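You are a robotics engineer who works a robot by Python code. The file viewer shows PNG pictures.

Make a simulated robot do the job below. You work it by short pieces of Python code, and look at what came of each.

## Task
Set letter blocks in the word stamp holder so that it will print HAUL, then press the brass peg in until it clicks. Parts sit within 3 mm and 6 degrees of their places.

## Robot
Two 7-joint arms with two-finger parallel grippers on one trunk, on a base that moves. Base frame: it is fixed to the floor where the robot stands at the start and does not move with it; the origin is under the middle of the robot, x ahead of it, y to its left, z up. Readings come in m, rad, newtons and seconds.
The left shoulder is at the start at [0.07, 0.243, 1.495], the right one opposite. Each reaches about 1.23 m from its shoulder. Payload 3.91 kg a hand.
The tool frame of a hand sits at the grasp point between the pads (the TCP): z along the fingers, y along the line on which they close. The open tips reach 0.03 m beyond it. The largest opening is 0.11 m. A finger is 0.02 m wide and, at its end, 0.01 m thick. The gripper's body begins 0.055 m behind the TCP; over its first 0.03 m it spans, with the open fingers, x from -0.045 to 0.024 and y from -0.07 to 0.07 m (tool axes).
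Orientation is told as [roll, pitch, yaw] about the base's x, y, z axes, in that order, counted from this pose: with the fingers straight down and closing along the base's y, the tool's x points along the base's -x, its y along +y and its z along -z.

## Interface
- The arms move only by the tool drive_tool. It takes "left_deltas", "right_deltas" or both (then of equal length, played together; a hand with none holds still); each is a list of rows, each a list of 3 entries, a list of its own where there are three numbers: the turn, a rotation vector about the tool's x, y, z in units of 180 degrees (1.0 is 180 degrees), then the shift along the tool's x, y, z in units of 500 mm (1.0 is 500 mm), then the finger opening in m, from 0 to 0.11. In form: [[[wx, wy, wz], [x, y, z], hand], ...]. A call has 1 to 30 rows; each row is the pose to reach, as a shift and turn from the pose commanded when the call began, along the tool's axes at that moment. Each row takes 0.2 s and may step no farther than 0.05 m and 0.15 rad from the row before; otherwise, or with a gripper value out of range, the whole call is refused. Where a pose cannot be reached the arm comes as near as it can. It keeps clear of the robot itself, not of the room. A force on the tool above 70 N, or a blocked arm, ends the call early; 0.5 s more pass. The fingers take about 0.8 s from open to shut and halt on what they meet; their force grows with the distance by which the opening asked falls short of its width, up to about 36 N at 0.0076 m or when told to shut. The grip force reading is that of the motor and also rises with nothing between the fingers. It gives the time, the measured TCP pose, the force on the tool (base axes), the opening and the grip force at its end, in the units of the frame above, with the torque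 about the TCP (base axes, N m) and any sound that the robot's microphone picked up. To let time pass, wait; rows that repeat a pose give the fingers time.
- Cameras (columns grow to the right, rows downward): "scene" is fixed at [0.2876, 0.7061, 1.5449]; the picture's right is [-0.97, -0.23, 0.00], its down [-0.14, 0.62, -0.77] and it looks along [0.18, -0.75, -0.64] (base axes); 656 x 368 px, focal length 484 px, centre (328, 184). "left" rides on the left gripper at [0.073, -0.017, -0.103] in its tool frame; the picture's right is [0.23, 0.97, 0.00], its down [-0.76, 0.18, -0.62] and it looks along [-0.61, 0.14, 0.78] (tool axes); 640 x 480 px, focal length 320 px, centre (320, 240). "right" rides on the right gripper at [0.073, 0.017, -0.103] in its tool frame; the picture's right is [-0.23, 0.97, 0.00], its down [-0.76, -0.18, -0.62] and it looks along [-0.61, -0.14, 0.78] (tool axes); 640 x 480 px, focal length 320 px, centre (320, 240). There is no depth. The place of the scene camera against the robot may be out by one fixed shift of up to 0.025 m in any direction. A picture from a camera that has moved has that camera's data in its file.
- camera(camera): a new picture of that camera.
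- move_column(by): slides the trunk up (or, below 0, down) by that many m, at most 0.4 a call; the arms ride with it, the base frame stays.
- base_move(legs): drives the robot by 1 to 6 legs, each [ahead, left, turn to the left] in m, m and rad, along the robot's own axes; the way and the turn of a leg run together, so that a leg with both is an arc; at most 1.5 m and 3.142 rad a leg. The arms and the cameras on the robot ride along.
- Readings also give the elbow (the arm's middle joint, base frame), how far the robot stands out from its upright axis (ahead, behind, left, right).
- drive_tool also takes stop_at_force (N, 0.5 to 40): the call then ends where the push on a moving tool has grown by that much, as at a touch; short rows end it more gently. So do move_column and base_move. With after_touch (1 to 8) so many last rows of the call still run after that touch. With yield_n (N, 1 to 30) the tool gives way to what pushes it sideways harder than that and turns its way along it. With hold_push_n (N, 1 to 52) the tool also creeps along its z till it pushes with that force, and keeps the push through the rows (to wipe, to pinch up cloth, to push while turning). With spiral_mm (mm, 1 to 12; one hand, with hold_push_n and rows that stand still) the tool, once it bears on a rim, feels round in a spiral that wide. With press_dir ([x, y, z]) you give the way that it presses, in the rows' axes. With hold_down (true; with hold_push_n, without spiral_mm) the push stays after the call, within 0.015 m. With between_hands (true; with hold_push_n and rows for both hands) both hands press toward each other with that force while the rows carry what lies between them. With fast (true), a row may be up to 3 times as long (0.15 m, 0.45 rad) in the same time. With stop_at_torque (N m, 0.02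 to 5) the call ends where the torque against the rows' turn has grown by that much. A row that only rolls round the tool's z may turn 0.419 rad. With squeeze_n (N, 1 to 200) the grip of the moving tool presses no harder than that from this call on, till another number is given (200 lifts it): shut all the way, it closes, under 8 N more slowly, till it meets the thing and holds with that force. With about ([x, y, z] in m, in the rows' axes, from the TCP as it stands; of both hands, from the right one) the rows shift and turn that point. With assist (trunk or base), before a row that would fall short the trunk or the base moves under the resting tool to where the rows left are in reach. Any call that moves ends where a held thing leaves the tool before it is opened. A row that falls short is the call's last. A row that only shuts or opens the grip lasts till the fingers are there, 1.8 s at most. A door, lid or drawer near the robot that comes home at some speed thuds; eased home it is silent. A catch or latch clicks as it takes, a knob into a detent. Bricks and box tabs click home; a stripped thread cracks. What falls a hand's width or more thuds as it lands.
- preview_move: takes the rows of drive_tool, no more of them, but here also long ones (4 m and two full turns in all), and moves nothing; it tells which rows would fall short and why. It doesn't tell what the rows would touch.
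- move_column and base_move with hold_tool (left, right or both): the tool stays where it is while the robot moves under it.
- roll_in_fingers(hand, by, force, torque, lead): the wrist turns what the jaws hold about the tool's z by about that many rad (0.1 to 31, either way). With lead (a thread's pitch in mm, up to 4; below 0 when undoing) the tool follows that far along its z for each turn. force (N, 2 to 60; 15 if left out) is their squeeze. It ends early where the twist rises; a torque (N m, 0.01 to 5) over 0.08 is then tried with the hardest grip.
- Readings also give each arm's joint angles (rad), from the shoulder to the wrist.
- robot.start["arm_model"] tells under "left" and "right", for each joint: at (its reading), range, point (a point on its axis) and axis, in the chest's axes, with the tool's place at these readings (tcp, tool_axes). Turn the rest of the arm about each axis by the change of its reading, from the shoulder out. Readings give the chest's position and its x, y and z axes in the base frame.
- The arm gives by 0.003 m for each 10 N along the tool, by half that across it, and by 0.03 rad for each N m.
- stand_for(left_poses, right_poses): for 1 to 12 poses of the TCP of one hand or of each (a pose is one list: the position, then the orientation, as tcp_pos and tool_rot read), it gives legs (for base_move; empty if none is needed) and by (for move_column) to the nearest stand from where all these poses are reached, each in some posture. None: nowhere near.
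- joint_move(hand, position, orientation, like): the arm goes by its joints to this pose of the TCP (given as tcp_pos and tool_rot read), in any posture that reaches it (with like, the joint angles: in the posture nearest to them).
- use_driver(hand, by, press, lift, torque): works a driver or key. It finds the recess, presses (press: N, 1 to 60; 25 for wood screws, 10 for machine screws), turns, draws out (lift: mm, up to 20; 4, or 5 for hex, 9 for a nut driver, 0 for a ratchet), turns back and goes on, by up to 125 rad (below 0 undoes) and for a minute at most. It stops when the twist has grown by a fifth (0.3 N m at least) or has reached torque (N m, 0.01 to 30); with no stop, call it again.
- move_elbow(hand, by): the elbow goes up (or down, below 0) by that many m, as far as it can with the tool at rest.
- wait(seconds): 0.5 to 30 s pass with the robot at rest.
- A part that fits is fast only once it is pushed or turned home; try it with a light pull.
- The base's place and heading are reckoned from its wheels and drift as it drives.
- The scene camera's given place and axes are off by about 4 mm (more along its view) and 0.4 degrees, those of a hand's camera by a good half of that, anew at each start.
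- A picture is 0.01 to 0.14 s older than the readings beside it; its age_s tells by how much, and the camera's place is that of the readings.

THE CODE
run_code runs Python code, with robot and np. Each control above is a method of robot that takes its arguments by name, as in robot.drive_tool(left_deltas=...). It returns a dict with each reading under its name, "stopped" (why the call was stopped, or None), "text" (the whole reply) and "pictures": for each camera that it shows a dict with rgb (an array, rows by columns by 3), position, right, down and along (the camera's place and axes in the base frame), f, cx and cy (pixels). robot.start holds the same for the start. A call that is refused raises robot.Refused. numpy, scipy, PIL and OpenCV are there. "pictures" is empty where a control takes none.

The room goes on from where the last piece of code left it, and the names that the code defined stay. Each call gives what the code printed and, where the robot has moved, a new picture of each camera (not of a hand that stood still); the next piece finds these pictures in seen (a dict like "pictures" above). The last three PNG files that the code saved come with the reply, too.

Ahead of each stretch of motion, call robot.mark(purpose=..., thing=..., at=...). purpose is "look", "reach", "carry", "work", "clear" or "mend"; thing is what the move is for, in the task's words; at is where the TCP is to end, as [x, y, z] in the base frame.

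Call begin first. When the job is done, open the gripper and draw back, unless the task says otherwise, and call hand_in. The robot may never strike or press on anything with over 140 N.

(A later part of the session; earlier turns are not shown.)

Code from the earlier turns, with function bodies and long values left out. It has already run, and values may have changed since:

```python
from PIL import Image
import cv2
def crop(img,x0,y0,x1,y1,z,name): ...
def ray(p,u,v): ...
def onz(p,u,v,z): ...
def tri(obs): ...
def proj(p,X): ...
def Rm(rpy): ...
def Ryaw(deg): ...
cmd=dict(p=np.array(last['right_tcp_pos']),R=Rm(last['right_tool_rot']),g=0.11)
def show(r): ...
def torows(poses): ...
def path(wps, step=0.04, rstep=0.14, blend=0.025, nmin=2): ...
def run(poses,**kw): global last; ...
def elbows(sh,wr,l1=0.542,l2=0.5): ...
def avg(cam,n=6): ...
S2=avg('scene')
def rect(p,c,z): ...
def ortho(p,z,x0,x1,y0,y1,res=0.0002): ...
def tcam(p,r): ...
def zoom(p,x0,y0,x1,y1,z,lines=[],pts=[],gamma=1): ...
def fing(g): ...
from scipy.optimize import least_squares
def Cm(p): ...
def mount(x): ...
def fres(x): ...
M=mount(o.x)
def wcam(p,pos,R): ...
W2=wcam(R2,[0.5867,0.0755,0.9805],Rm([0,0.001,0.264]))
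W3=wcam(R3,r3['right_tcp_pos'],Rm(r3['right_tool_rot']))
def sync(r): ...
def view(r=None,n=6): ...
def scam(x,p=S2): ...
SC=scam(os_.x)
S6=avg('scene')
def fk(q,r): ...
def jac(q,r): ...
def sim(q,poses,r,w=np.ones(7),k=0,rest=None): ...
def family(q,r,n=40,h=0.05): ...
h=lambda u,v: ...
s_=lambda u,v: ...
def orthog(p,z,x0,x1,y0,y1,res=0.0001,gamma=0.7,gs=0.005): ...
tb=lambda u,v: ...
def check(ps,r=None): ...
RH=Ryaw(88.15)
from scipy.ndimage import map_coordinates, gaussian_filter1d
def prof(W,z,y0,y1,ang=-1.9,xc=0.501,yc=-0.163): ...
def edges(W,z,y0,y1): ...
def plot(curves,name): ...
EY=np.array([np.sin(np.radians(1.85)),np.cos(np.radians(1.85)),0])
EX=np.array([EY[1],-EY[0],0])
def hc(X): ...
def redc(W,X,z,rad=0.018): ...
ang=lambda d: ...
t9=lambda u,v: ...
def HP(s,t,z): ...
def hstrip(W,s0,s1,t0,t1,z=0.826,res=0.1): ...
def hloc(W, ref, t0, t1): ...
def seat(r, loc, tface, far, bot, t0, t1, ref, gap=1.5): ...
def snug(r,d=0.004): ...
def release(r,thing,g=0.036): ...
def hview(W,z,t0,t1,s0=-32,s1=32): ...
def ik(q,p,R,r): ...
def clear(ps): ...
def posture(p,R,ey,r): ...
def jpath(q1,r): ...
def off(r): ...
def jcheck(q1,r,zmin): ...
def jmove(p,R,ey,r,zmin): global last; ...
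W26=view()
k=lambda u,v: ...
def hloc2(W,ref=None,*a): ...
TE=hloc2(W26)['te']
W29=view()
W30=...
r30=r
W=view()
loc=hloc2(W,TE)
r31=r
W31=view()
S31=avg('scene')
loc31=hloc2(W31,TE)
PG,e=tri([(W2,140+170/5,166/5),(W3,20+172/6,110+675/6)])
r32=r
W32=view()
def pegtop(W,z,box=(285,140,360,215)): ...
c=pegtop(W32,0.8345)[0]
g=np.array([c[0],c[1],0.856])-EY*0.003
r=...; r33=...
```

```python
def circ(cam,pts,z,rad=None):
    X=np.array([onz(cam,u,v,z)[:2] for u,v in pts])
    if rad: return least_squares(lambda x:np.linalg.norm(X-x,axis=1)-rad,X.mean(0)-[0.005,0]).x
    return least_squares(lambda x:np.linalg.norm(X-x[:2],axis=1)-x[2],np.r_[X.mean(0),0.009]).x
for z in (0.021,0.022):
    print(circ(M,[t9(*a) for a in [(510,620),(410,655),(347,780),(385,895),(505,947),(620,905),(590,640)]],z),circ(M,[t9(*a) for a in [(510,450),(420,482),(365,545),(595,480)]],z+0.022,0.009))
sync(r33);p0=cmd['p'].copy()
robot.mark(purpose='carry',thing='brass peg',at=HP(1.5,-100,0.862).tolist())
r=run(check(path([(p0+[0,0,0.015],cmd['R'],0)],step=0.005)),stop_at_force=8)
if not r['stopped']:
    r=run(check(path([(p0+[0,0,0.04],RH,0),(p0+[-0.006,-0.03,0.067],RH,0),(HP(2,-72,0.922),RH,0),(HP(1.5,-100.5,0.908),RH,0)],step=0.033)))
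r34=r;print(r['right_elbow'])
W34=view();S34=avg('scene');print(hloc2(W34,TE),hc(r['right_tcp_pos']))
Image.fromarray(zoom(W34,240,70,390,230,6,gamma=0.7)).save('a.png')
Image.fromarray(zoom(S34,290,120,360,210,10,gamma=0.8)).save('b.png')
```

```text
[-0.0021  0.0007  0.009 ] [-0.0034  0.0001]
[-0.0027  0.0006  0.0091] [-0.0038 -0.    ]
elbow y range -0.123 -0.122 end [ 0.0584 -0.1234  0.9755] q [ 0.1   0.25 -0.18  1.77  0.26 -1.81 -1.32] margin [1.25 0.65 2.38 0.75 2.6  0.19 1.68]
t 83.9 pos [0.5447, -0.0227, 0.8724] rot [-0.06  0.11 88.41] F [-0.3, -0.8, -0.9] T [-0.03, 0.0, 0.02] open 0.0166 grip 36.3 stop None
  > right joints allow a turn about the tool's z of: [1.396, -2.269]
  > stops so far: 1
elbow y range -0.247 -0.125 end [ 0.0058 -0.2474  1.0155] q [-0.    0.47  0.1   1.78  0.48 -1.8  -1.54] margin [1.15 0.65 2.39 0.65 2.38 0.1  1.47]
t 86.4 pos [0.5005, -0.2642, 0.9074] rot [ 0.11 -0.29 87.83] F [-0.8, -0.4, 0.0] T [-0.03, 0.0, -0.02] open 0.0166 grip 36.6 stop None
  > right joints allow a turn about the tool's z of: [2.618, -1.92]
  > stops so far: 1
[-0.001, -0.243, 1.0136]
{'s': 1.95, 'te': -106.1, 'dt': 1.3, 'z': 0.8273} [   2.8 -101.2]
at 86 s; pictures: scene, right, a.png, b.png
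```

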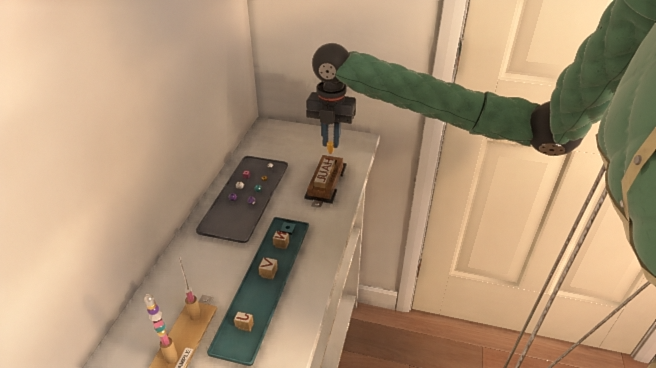

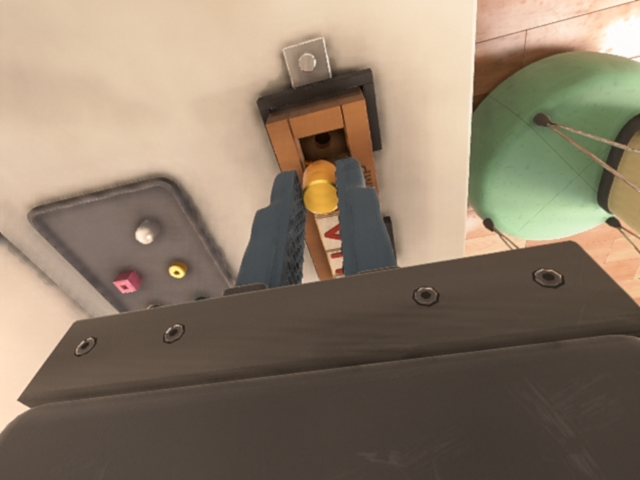

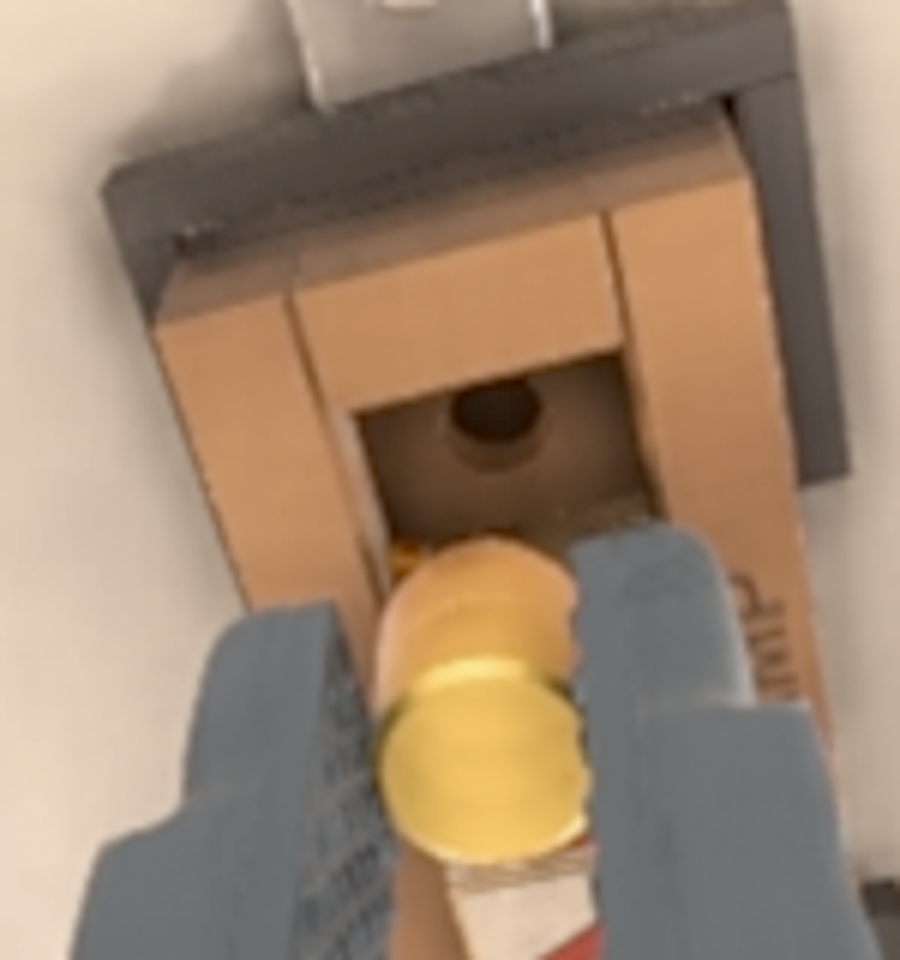

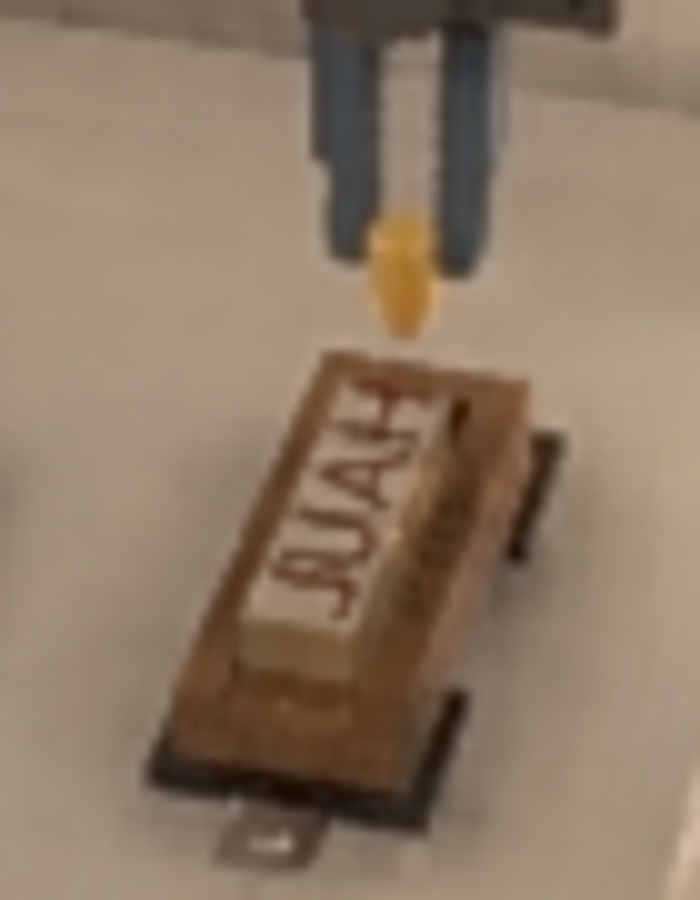

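```python
def hloc3(W):
    ya,yb=-0.163-0.116,-0.163-0.109
    w=edges(W,0.826,ya,yb)[1];z=W['position'][2]-(W['position'][2]-0.826)*57.05/w
    s=edges(W,z,ya,yb)[0]
    I=hstrip(W,s-11,s+11,-124,-115,z)[...,0].astype(float).mean(0);to=-115-0.1*np.argmin(gaussian_filter1d(I,3,order=1))
    I=hstrip(W,s+9,s+12,-112,-101,z)[...,0].astype(float).mean(0);te=-101-0.1*np.argmax(gaussian_filter1d(I,3,order=1))
    return dict(s=s,te=round(float(te),2),to=round(float(to),2),z=round(float(z),4))
for W in (W29,W30,W31,W34): print(hloc3(W),hloc2(W))
def pegpos(r,d=0.044): return hc(np.array(r['right_tcp_pos'])+Rm(r['right_tool_rot'])@[-0.003,0.0003,d])
loc=hloc2(W34);sync(r34);t=loc['te']+9.6-3.0
r=run(check(path([(HP(loc['s']+0.3,t,0.901),RH,0),(HP(loc['s']+0.3,t,loc['z']+0.048),RH,0)],step=0.006)),stop_at_force=5);r35=r
W35=view();print(hloc3(W35),pegpos(r))
Image.fromarray(zoom(W35,240,70,390,230,6,gamma=0.7)).save('a.png')
Image.fromarray(hview(W35,hloc3(W35)['z'],-125,-76)).save('b.png')
```

```text
{'s': 1.95, 'te': -106.2, 'to': -122.5, 'z': 0.8257} {'s': 1.83, 'te': -106.3, 'dt': -106.3, 'z': 0.8255}
{'s': 0.83, 'te': -107.3, 'to': -119.4, 'z': 0.826} {'s': 0.73, 'te': -107.4, 'dt': -107.4, 'z': 0.826}
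{'s': 1.08, 'te': -106.0, 'to': -121.9, 'z': 0.8285} {'s': 0.98, 'te': -106.1, 'dt': -106.1, 'z': 0.8285}
{'s': 1.98, 'te': -106.2, 'to': -118.4, 'z': 0.8276} {'s': 1.95, 'te': -106.1, 'dt': -106.1, 'z': 0.8273}
elbow y range -0.245 -0.24 end [ 0.003  -0.2396  1.0109] q [-0.01  0.45  0.09  1.73  0.46 -1.75 -1.55] margin [1.14 0.85 2.46 0.74 2.39 0.21 1.45]
t 88.3 pos [0.4992, -0.2624, 0.876] rot [-0.52  0.17 88.41] F [-0.1, 0.4, -0.1] T [-0.04, 0.01, -0.04] open 0.0166 grip 35.7 stop None
  > right joints allow a turn about the tool's z of: [2.618, -1.92]
  > stops so far: 1
{'s': 1.18, 'te': -106.7, 'to': -119.1, 'z': 0.8261} [  1.5 -96.5]
at 88 s; pictures: scene, right, a.png, b.png
```

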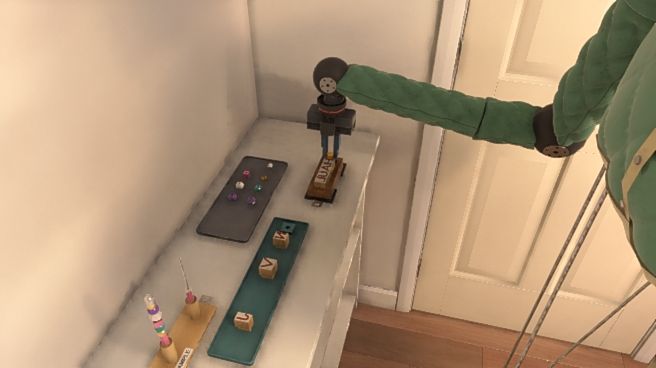

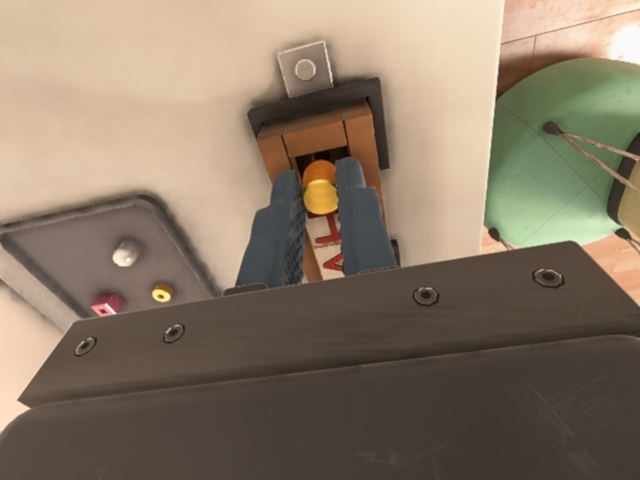

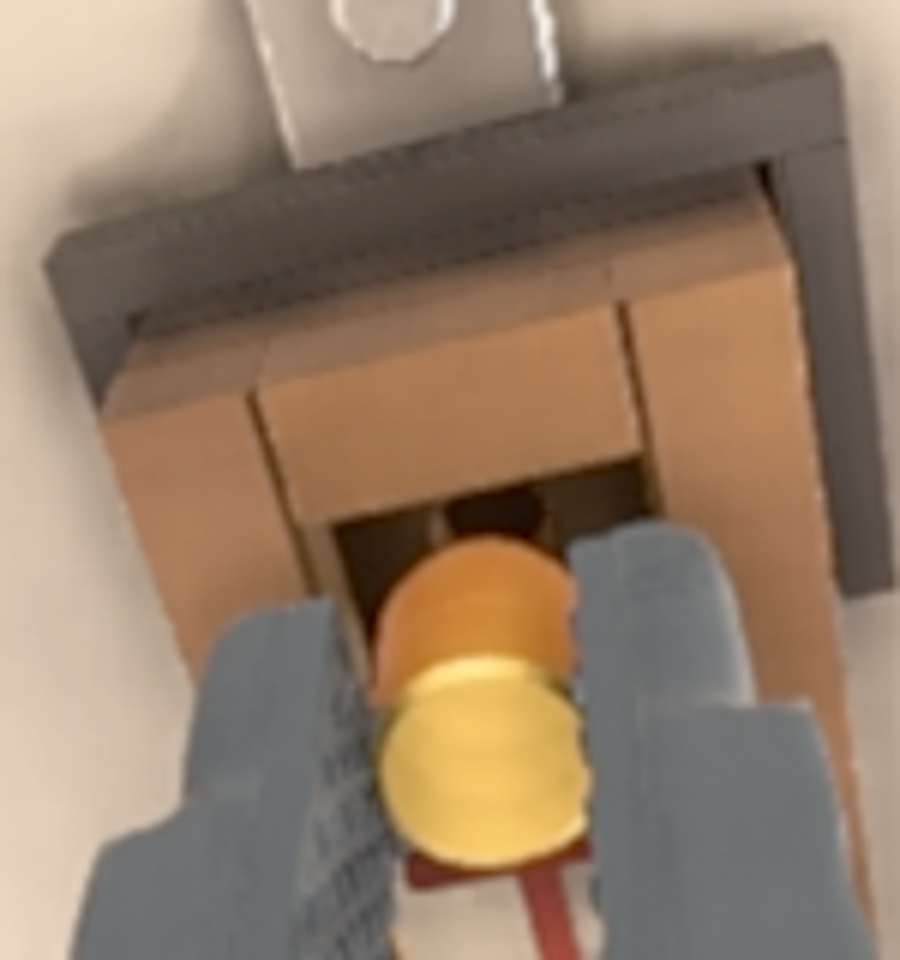

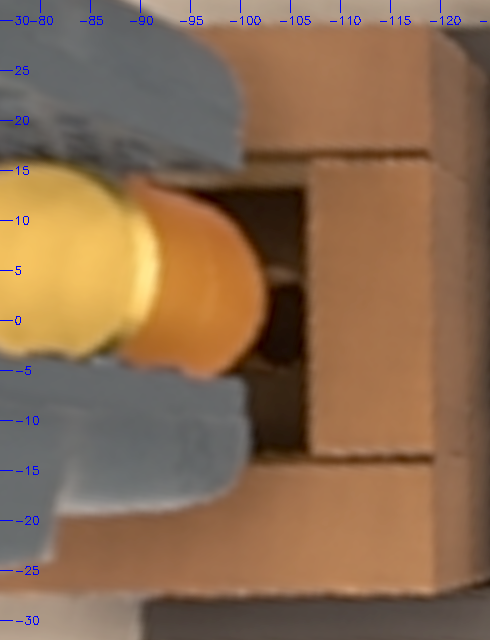

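```python
sync(r35);p0=cmd['p']-EX*0.0003-EY*0.0004;R_=cmd['R'].copy()
robot.mark(purpose='work',thing='brass peg',at=[p0[0],p0[1],0.8595])
r=run(check(path([(p0+[0,0,-0.003],R_,0),(p0+[0,0,-0.020],R_,0)],step=0.0025)),stop_at_force=8);r36=r
W36=view();loc=hloc3(W36);print(loc,pegpos(r),'body bottom under rim',loc['z']-r['right_tcp_pos'][2]+0.044)
Image.fromarray(zoom(W36,240,90,390,250,6,gamma=0.7)).save('a.png')
```

```text
elbow y range -0.242 -0.239 end [-0.0015 -0.2387  1.0102] q [-0.02  0.45  0.08  1.71  0.45 -1.7  -1.56] margin [1.13 0.85 2.48 0.78 2.4  0.27 1.44]
t 90.1 pos [0.5004, -0.2627, 0.8705] rot [-0.74  0.17 88.46] F [1.4, 0.4, 0.2] T [0.0, -0.02, 0.01] open 0.0166 grip 35.9 stop stopped in row 6 (right hand): the force on the tool changed by as much as was asked; the commanded pose now lies on the row's line, as far along as the tool got
  > right joints allow a turn about the tool's z of: [2.618, -1.92]
  > stops so far: 1
  > stopped in row 6 (right hand): the force on the tool changed by as much as was asked; the commanded pose now lies on the row's line, as far along as the tool got
{'s': 1.45, 'te': -105.6, 'to': -123.3, 'z': 0.8272} [  2.9 -96.8] body bottom under rim 0.0006999999999999923
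at 90 s; pictures: scene, right, a.png
```

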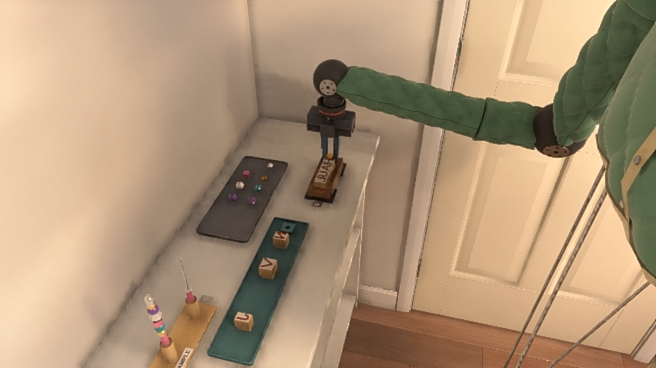

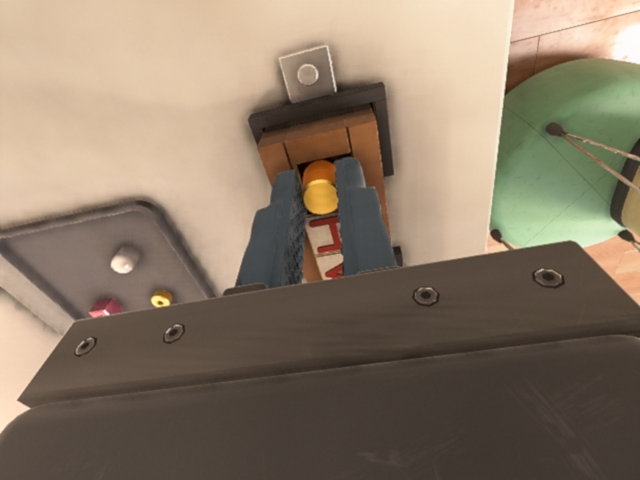

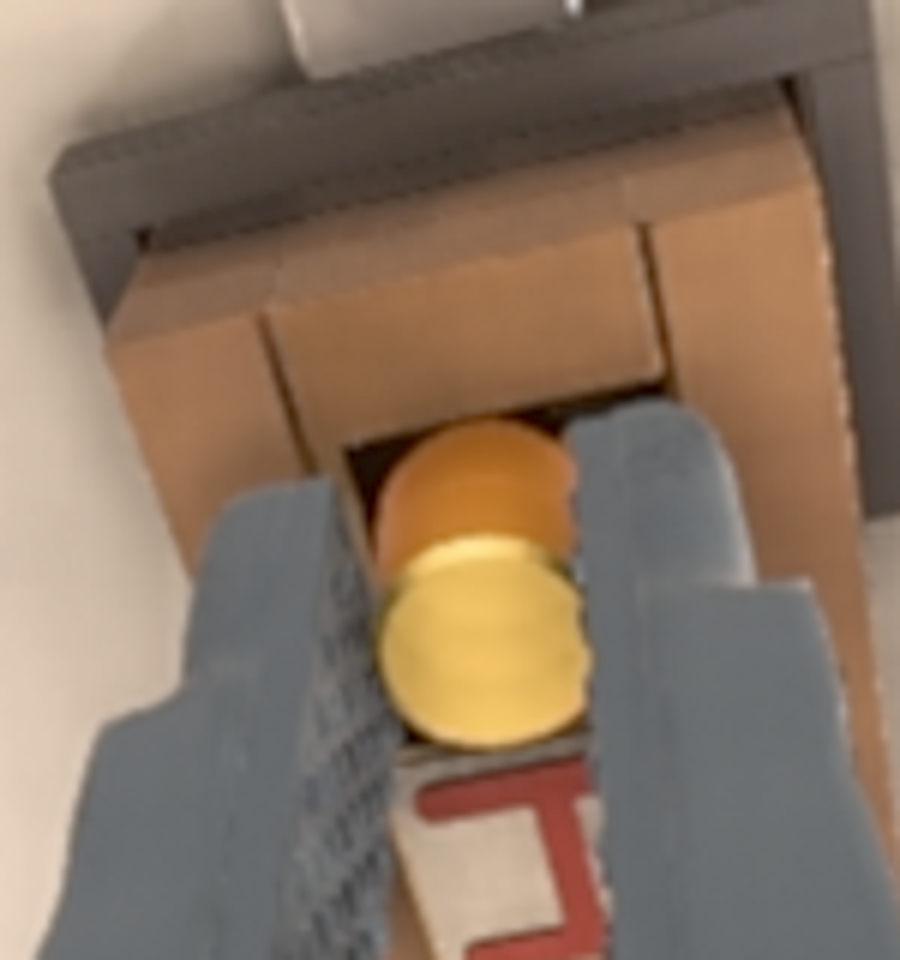

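```python
sync(r36)
p1=HP(loc['s']+0.3,loc['te']+9.75-3.0,cmd['p'][2]+0.0007)
r=run(check([((cmd['p']+p1)/2+[0,0,0.0005],RH,0),(p1,RH,0)]+[(p1+[0,0,-d],RH,0) for d in (0.0007,0.002,0.004,0.006,0.008,0.010,0.012,0.014)]),stop_at_force=8);r37=r
W37=view();loc=hloc3(W37);print(loc,pegpos(r),'body bottom under rim',loc['z']-r['right_tcp_pos'][2]+0.044)
Image.fromarray(zoom(W37,240,90,390,250,6,gamma=0.7)).save('a.png')
```

```text
elbow y range -0.242 -0.239 end [ 0.0008 -0.2394  1.0104] q [-0.01  0.45  0.07  1.71  0.46 -1.71 -1.55] margin [1.14 0.85 2.48 0.79 2.4  0.27 1.45]
t 92.2 pos [0.5, -0.263, 0.8666] rot [ 0.52 -0.17 87.83] F [0.2, 0.0, -1.8] T [0.02, -0.04, -0.01] open 0.0166 grip 35.8 stop stopped in row 8 (right hand): the force on the tool changed by as much as was asked; the commanded pose now lies on the row's line, as far along as the tool got
  > right joints allow a turn about the tool's z of: [2.618, -1.92]
  > stops so far: 1
  > stopped in row 8 (right hand): the force on the tool changed by as much as was asked; the commanded pose now lies on the row's line, as far along as the tool got
{'s': 1.95, 'te': -106.7, 'to': -123.0, 'z': 0.827} [  1.6 -96.8] body bottom under rim 0.004399999999999918
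at 92 s; pictures: scene, right, a.png
```

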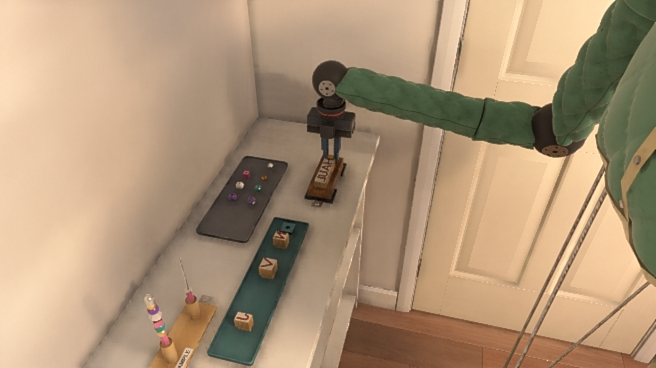

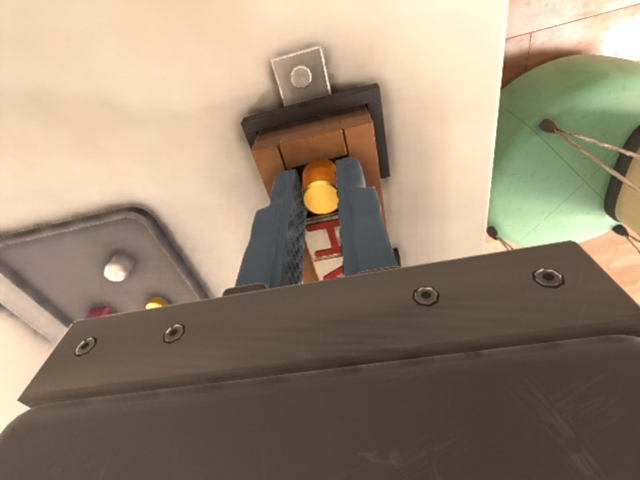

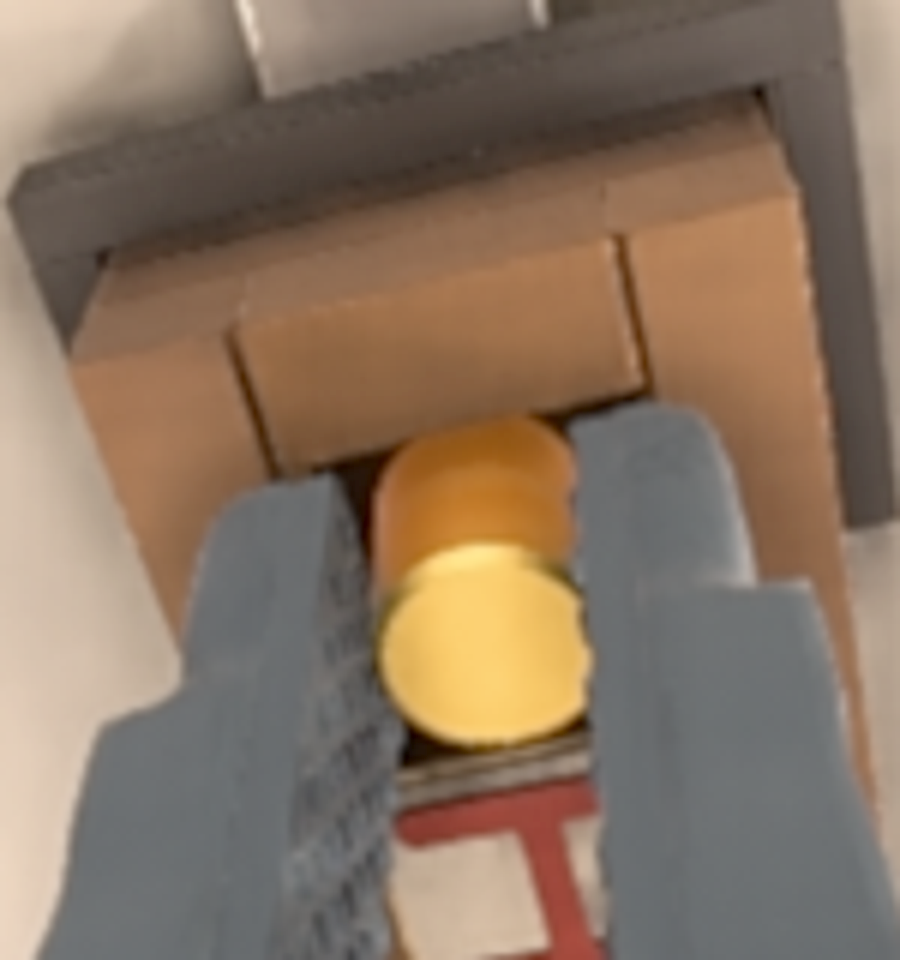

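```python
Image.fromarray(np.hstack([zoom(W,292,148,348,228,12,gamma=0.7) for W in (W36,W37)])).save('a.png')
d=np.abs(W36['rgb'].astype(int)-W37['rgb']).clip(0,85)*3
crop(d,240,120,420,290,6,'b.png')
```

```text
at 92 s; pictures: a.png, b.png
```

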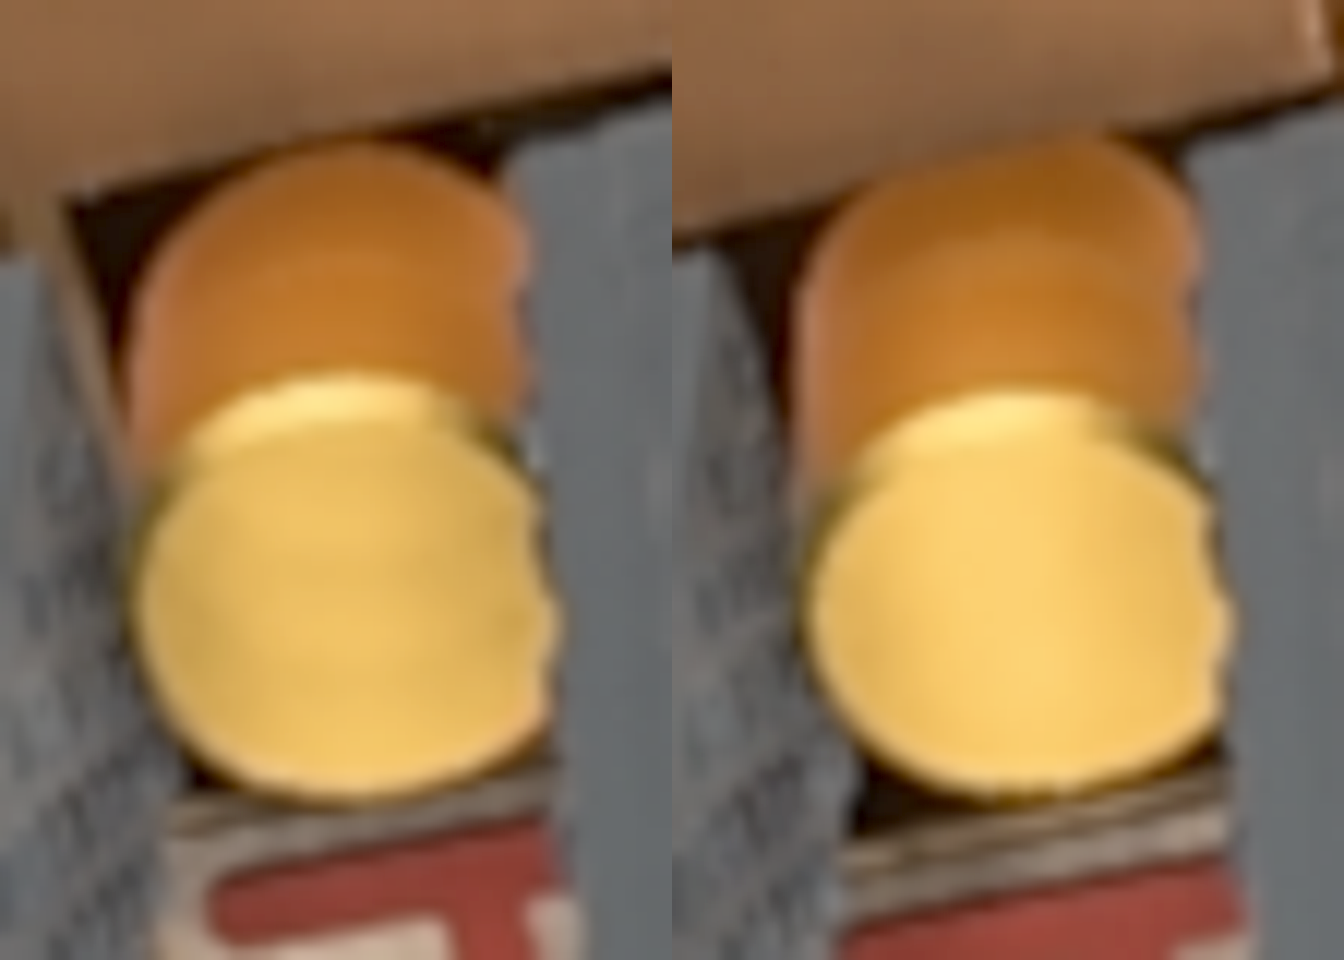

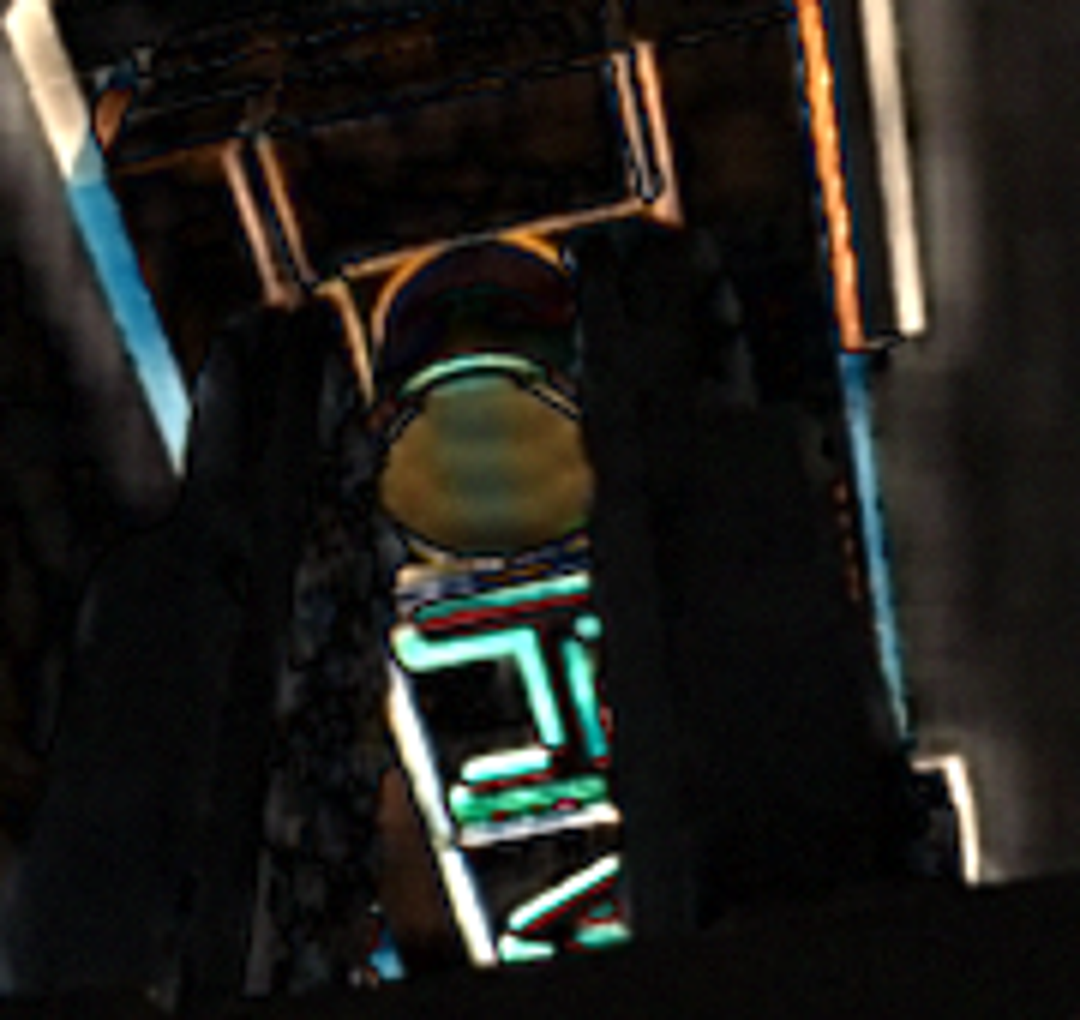

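```python
sync(r37);p0=cmd['p'].copy();R_=cmd['R'].copy()
r=run(check([(p0+[0,0,-d],R_,0) for d in np.arange(0.0015,0.0181,0.0015)]),stop_at_force=28);r38=r
print(r['text'])
W38=view();loc=hloc3(W38);print(loc,pegpos(r),'body bottom under rim',loc['z']-r['right_tcp_pos'][2]+0.044)
Image.fromarray(np.hstack([zoom(W,265,120,375,260,6,gamma=0.7) for W in (W37,W38)])).save('a.png')
```

```text
elbow y range -0.242 -0.239 end [ 0.0025 -0.2389  1.0104] q [-0.01  0.45  0.07  1.68  0.46 -1.7  -1.55] margin [1.14 0.86 2.49 0.8  2.4  0.27 1.45]
t 95.1 pos [0.4987, -0.2638, 0.8608] rot [ 0.52  0.   87.89] F [-4.6, -4.7, 23.1] T [-0.01, 0.21, 0.03] open 0.0165 grip 35.9 stop None
  > right joints allow a turn about the tool's z of: [2.618, -1.92]
  > heard: snap
  > stops so far: 1
time_s: 95.1
left_tcp_pos: [0.6235, 0.6652, 1.1323]
left_tool_rot: [-0.002, 0.001, -0.005]
left_wrist_force: [0.9, 0.4, -0.4]
left_ft_torque: [0.01, -0.03, 0.01]
left_opening: 0.1099
left_gripper_force: 0.1
left_joint angles: [0.796, 1.047, -0.897, 1.841, 1.216, -1.635, 0.654]
left_elbow: [0.2016, 0.9389, 1.3035]
right_tcp_pos: [0.4987, -0.2638, 0.8608]
right_tool_rot: [0.009, 0.0, 1.534]
right_wrist_force: [-4.6, -4.7, 23.1]
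right_ft_torque: [-0.01, 0.21, 0.03]
right_opening: 0.0165
right_gripper_force: 35.9
right_joint angles: [-0.021, 0.466, 0.08, 1.717, 0.473, -1.723, -1.546]
right_elbow: [-0.0011, -0.2416, 1.0135]
right joints allow a turn about the tool's z of: [2.618, -1.92]
trunk travel left (down, up): [-0.941, -0.001]
robot x, y, heading: [-0.0961, 0.2435, -0.005]
stands out: [0.777, 0.27, 0.796, 0.606]
chest position: [-0.0904, 0.249, 1.4946]
chest axes: [[1.0, -0.0045, -0.0045], [0.0045, 1.0, -0.002], [0.0045, 0.002, 1.0]]
heard: snap
stops so far: 1
{'s': 0.53, 'te': -108.1, 'to': -119.1, 'z': 0.8266} [  0.3 -97.8] body bottom under rim 0.00979999999999999
at 95 s; pictures: scene, right, a.png
```

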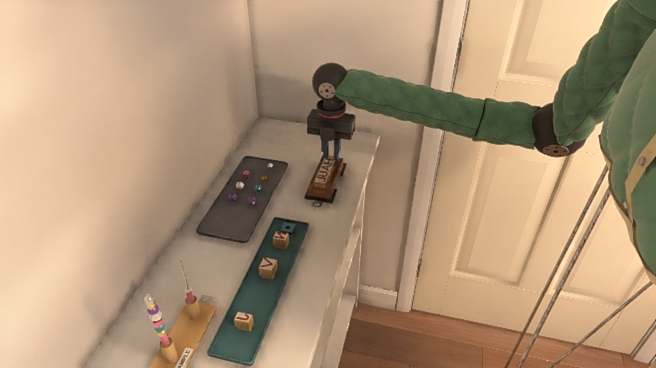

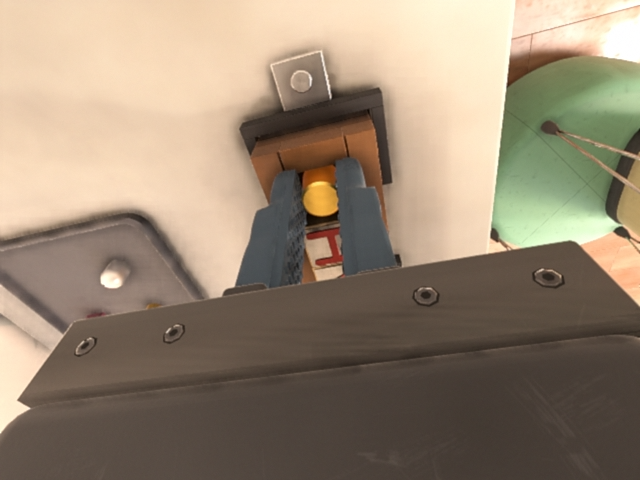

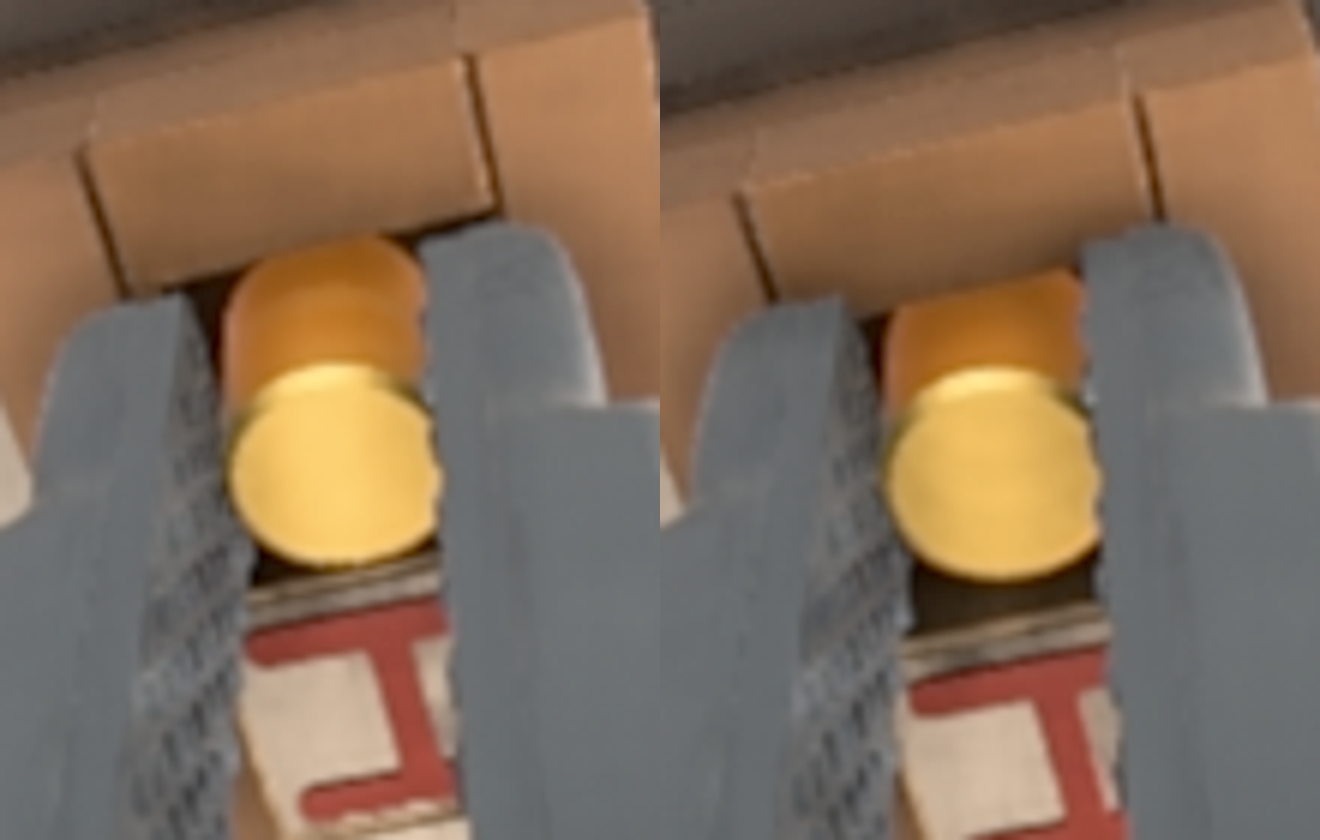

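```python
pc=cmd['p'].copy();R_=cmd['R'].copy()
robot.mark(purpose='work',thing='brass peg',at=[pc[0],pc[1],0.8625])
r=run([(np.array([pc[0],pc[1],z]),R_,0) for z in (0.852,0.856,0.859,0.861,0.8625)]);r39=r
W39=view();loc=hloc3(W39);print(loc,pegpos(r),'body bottom under rim',loc['z']-r['right_tcp_pos'][2]+0.044)
Image.fromarray(np.hstack([zoom(W,235,80,400,260,4,gamma=0.7) for W in (W38,W39)])).save('a.png')
```

```text
t 96.5 pos [0.5001, -0.2628, 0.8634] rot [ 0.57  0.23 87.83] F [0.9, -3.6, -2.0] T [-0.18, -0.08, -0.01] open 0.0165 grip 36.2 stop None
  > right joints allow a turn about the tool's z of: [2.618, -1.92]
  > stops so far: 1
{'s': 2.05, 'te': -110.3, 'to': -121.8, 'z': 0.8294} [  1.6 -96.9] body bottom under rim 0.010000000000000078
at 97 s; pictures: scene, right, a.png
```

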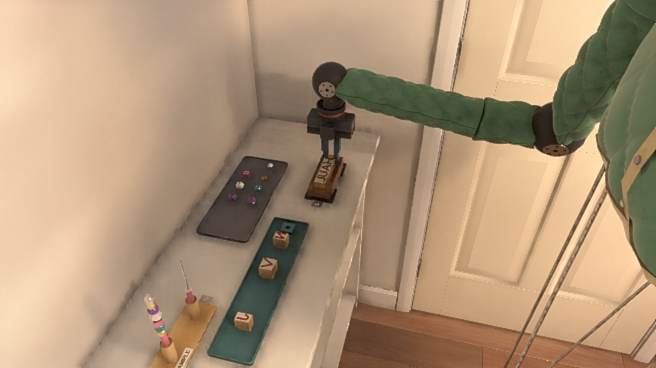

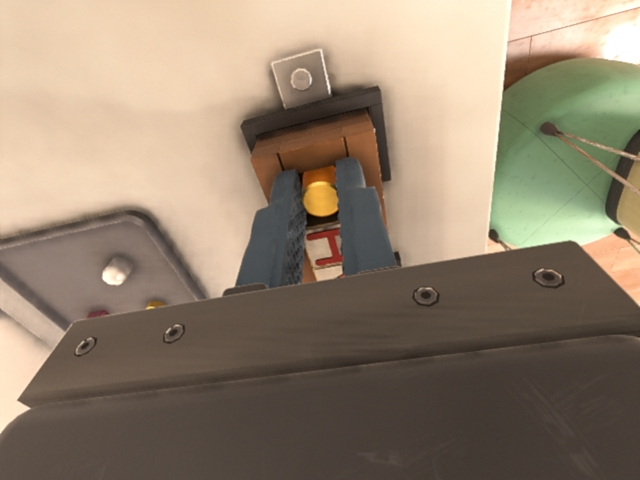

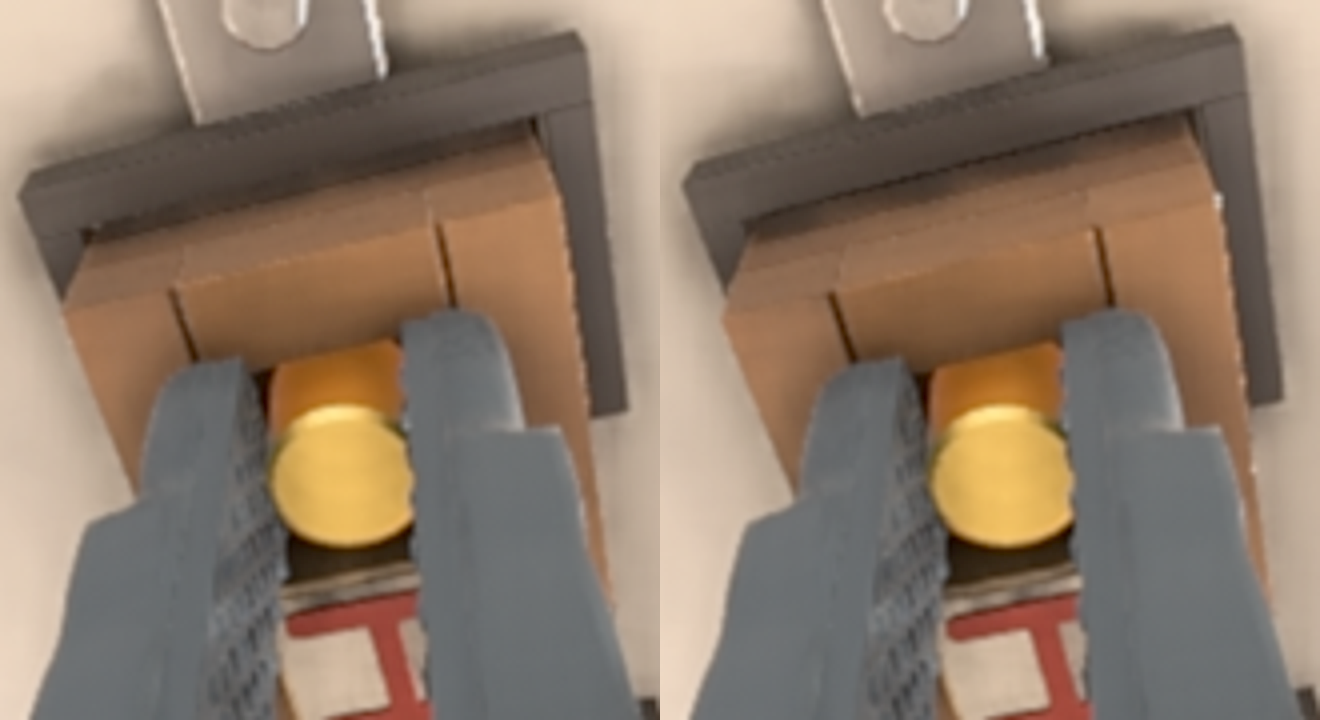

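```python
pc=cmd['p'].copy()-EY*0.0006
r=run([(pc+[0,0,-d],R_,0) for d in (0.0015,0.003,0.004)])
pc=cmd['p'].copy()
robot.mark(purpose='clear',thing='brass peg',at=[0.51,-0.20,0.95])
r=run([(pc,R_,0.032)])
assert r['right_opening']>0.027
r=run(check(path([(pc+[0,0,0.035],R_,0.032),([0.502,-0.225,0.935],R_,0.05)],step=0.018)));r40=r
W40=view();S40=avg('scene');loc40=hloc2(W40);print(loc40,r['right_elbow'])
Image.fromarray(hview(W40,loc40['z']+0.018,-118,22)).save('a.png')
Image.fromarray(np.hstack([zoom(S,285,140,365,220,8) for S in (S2,S40)])).save('b.png')
Image.fromarray(np.hstack([zoom(S,130,145,320,368,4) for S in (S6,S40)])).save('c.png')
```

```text
t 97.3 pos [0.4985, -0.2633, 0.8606] rot [ 0.46  0.06 87.83] F [0.3, -1.1, -0.8] T [-0.08, -0.02, -0.02] open 0.0165 grip 36.1 stop None
  > right joints allow a turn about the tool's z of: [2.618, -1.92]
  > stops so far: 1
t 98.1 pos [0.499, -0.262, 0.8617] rot [ 0.57  0.17 87.83] F [-0.3, 0.8, 0.1] T [0.0, 0.02, 0.01] open 0.0315 grip 0.0 stop None
  > right joints allow a turn about the tool's z of: [2.618, -1.92]
  > stops so far: 1
elbow y range -0.249 -0.24 end [ 0.0162 -0.2401  1.012 ] q [ 0.02  0.46  0.06  1.84  0.48 -1.87 -1.47] margin [1.15 0.86 2.48 0.67 2.38 0.13 1.46]
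t 99.9 pos [0.5011, -0.2251, 0.9358] rot [ 0.57  0.06 87.83] F [0.0, 0.3, 0.7] T [0.0, -0.01, 0.01] open 0.0486 grip 0.0 stop None
  > right joints allow a turn about the tool's z of: [2.443, -1.92]
  > stops so far: 1
{'s': 1.1, 'te': -107.5, 'dt': -107.5, 'z': 0.8266} [0.0068, -0.2373, 1.0106]
at 100 s; pictures: scene, right, a.png, b.png, c.png
```

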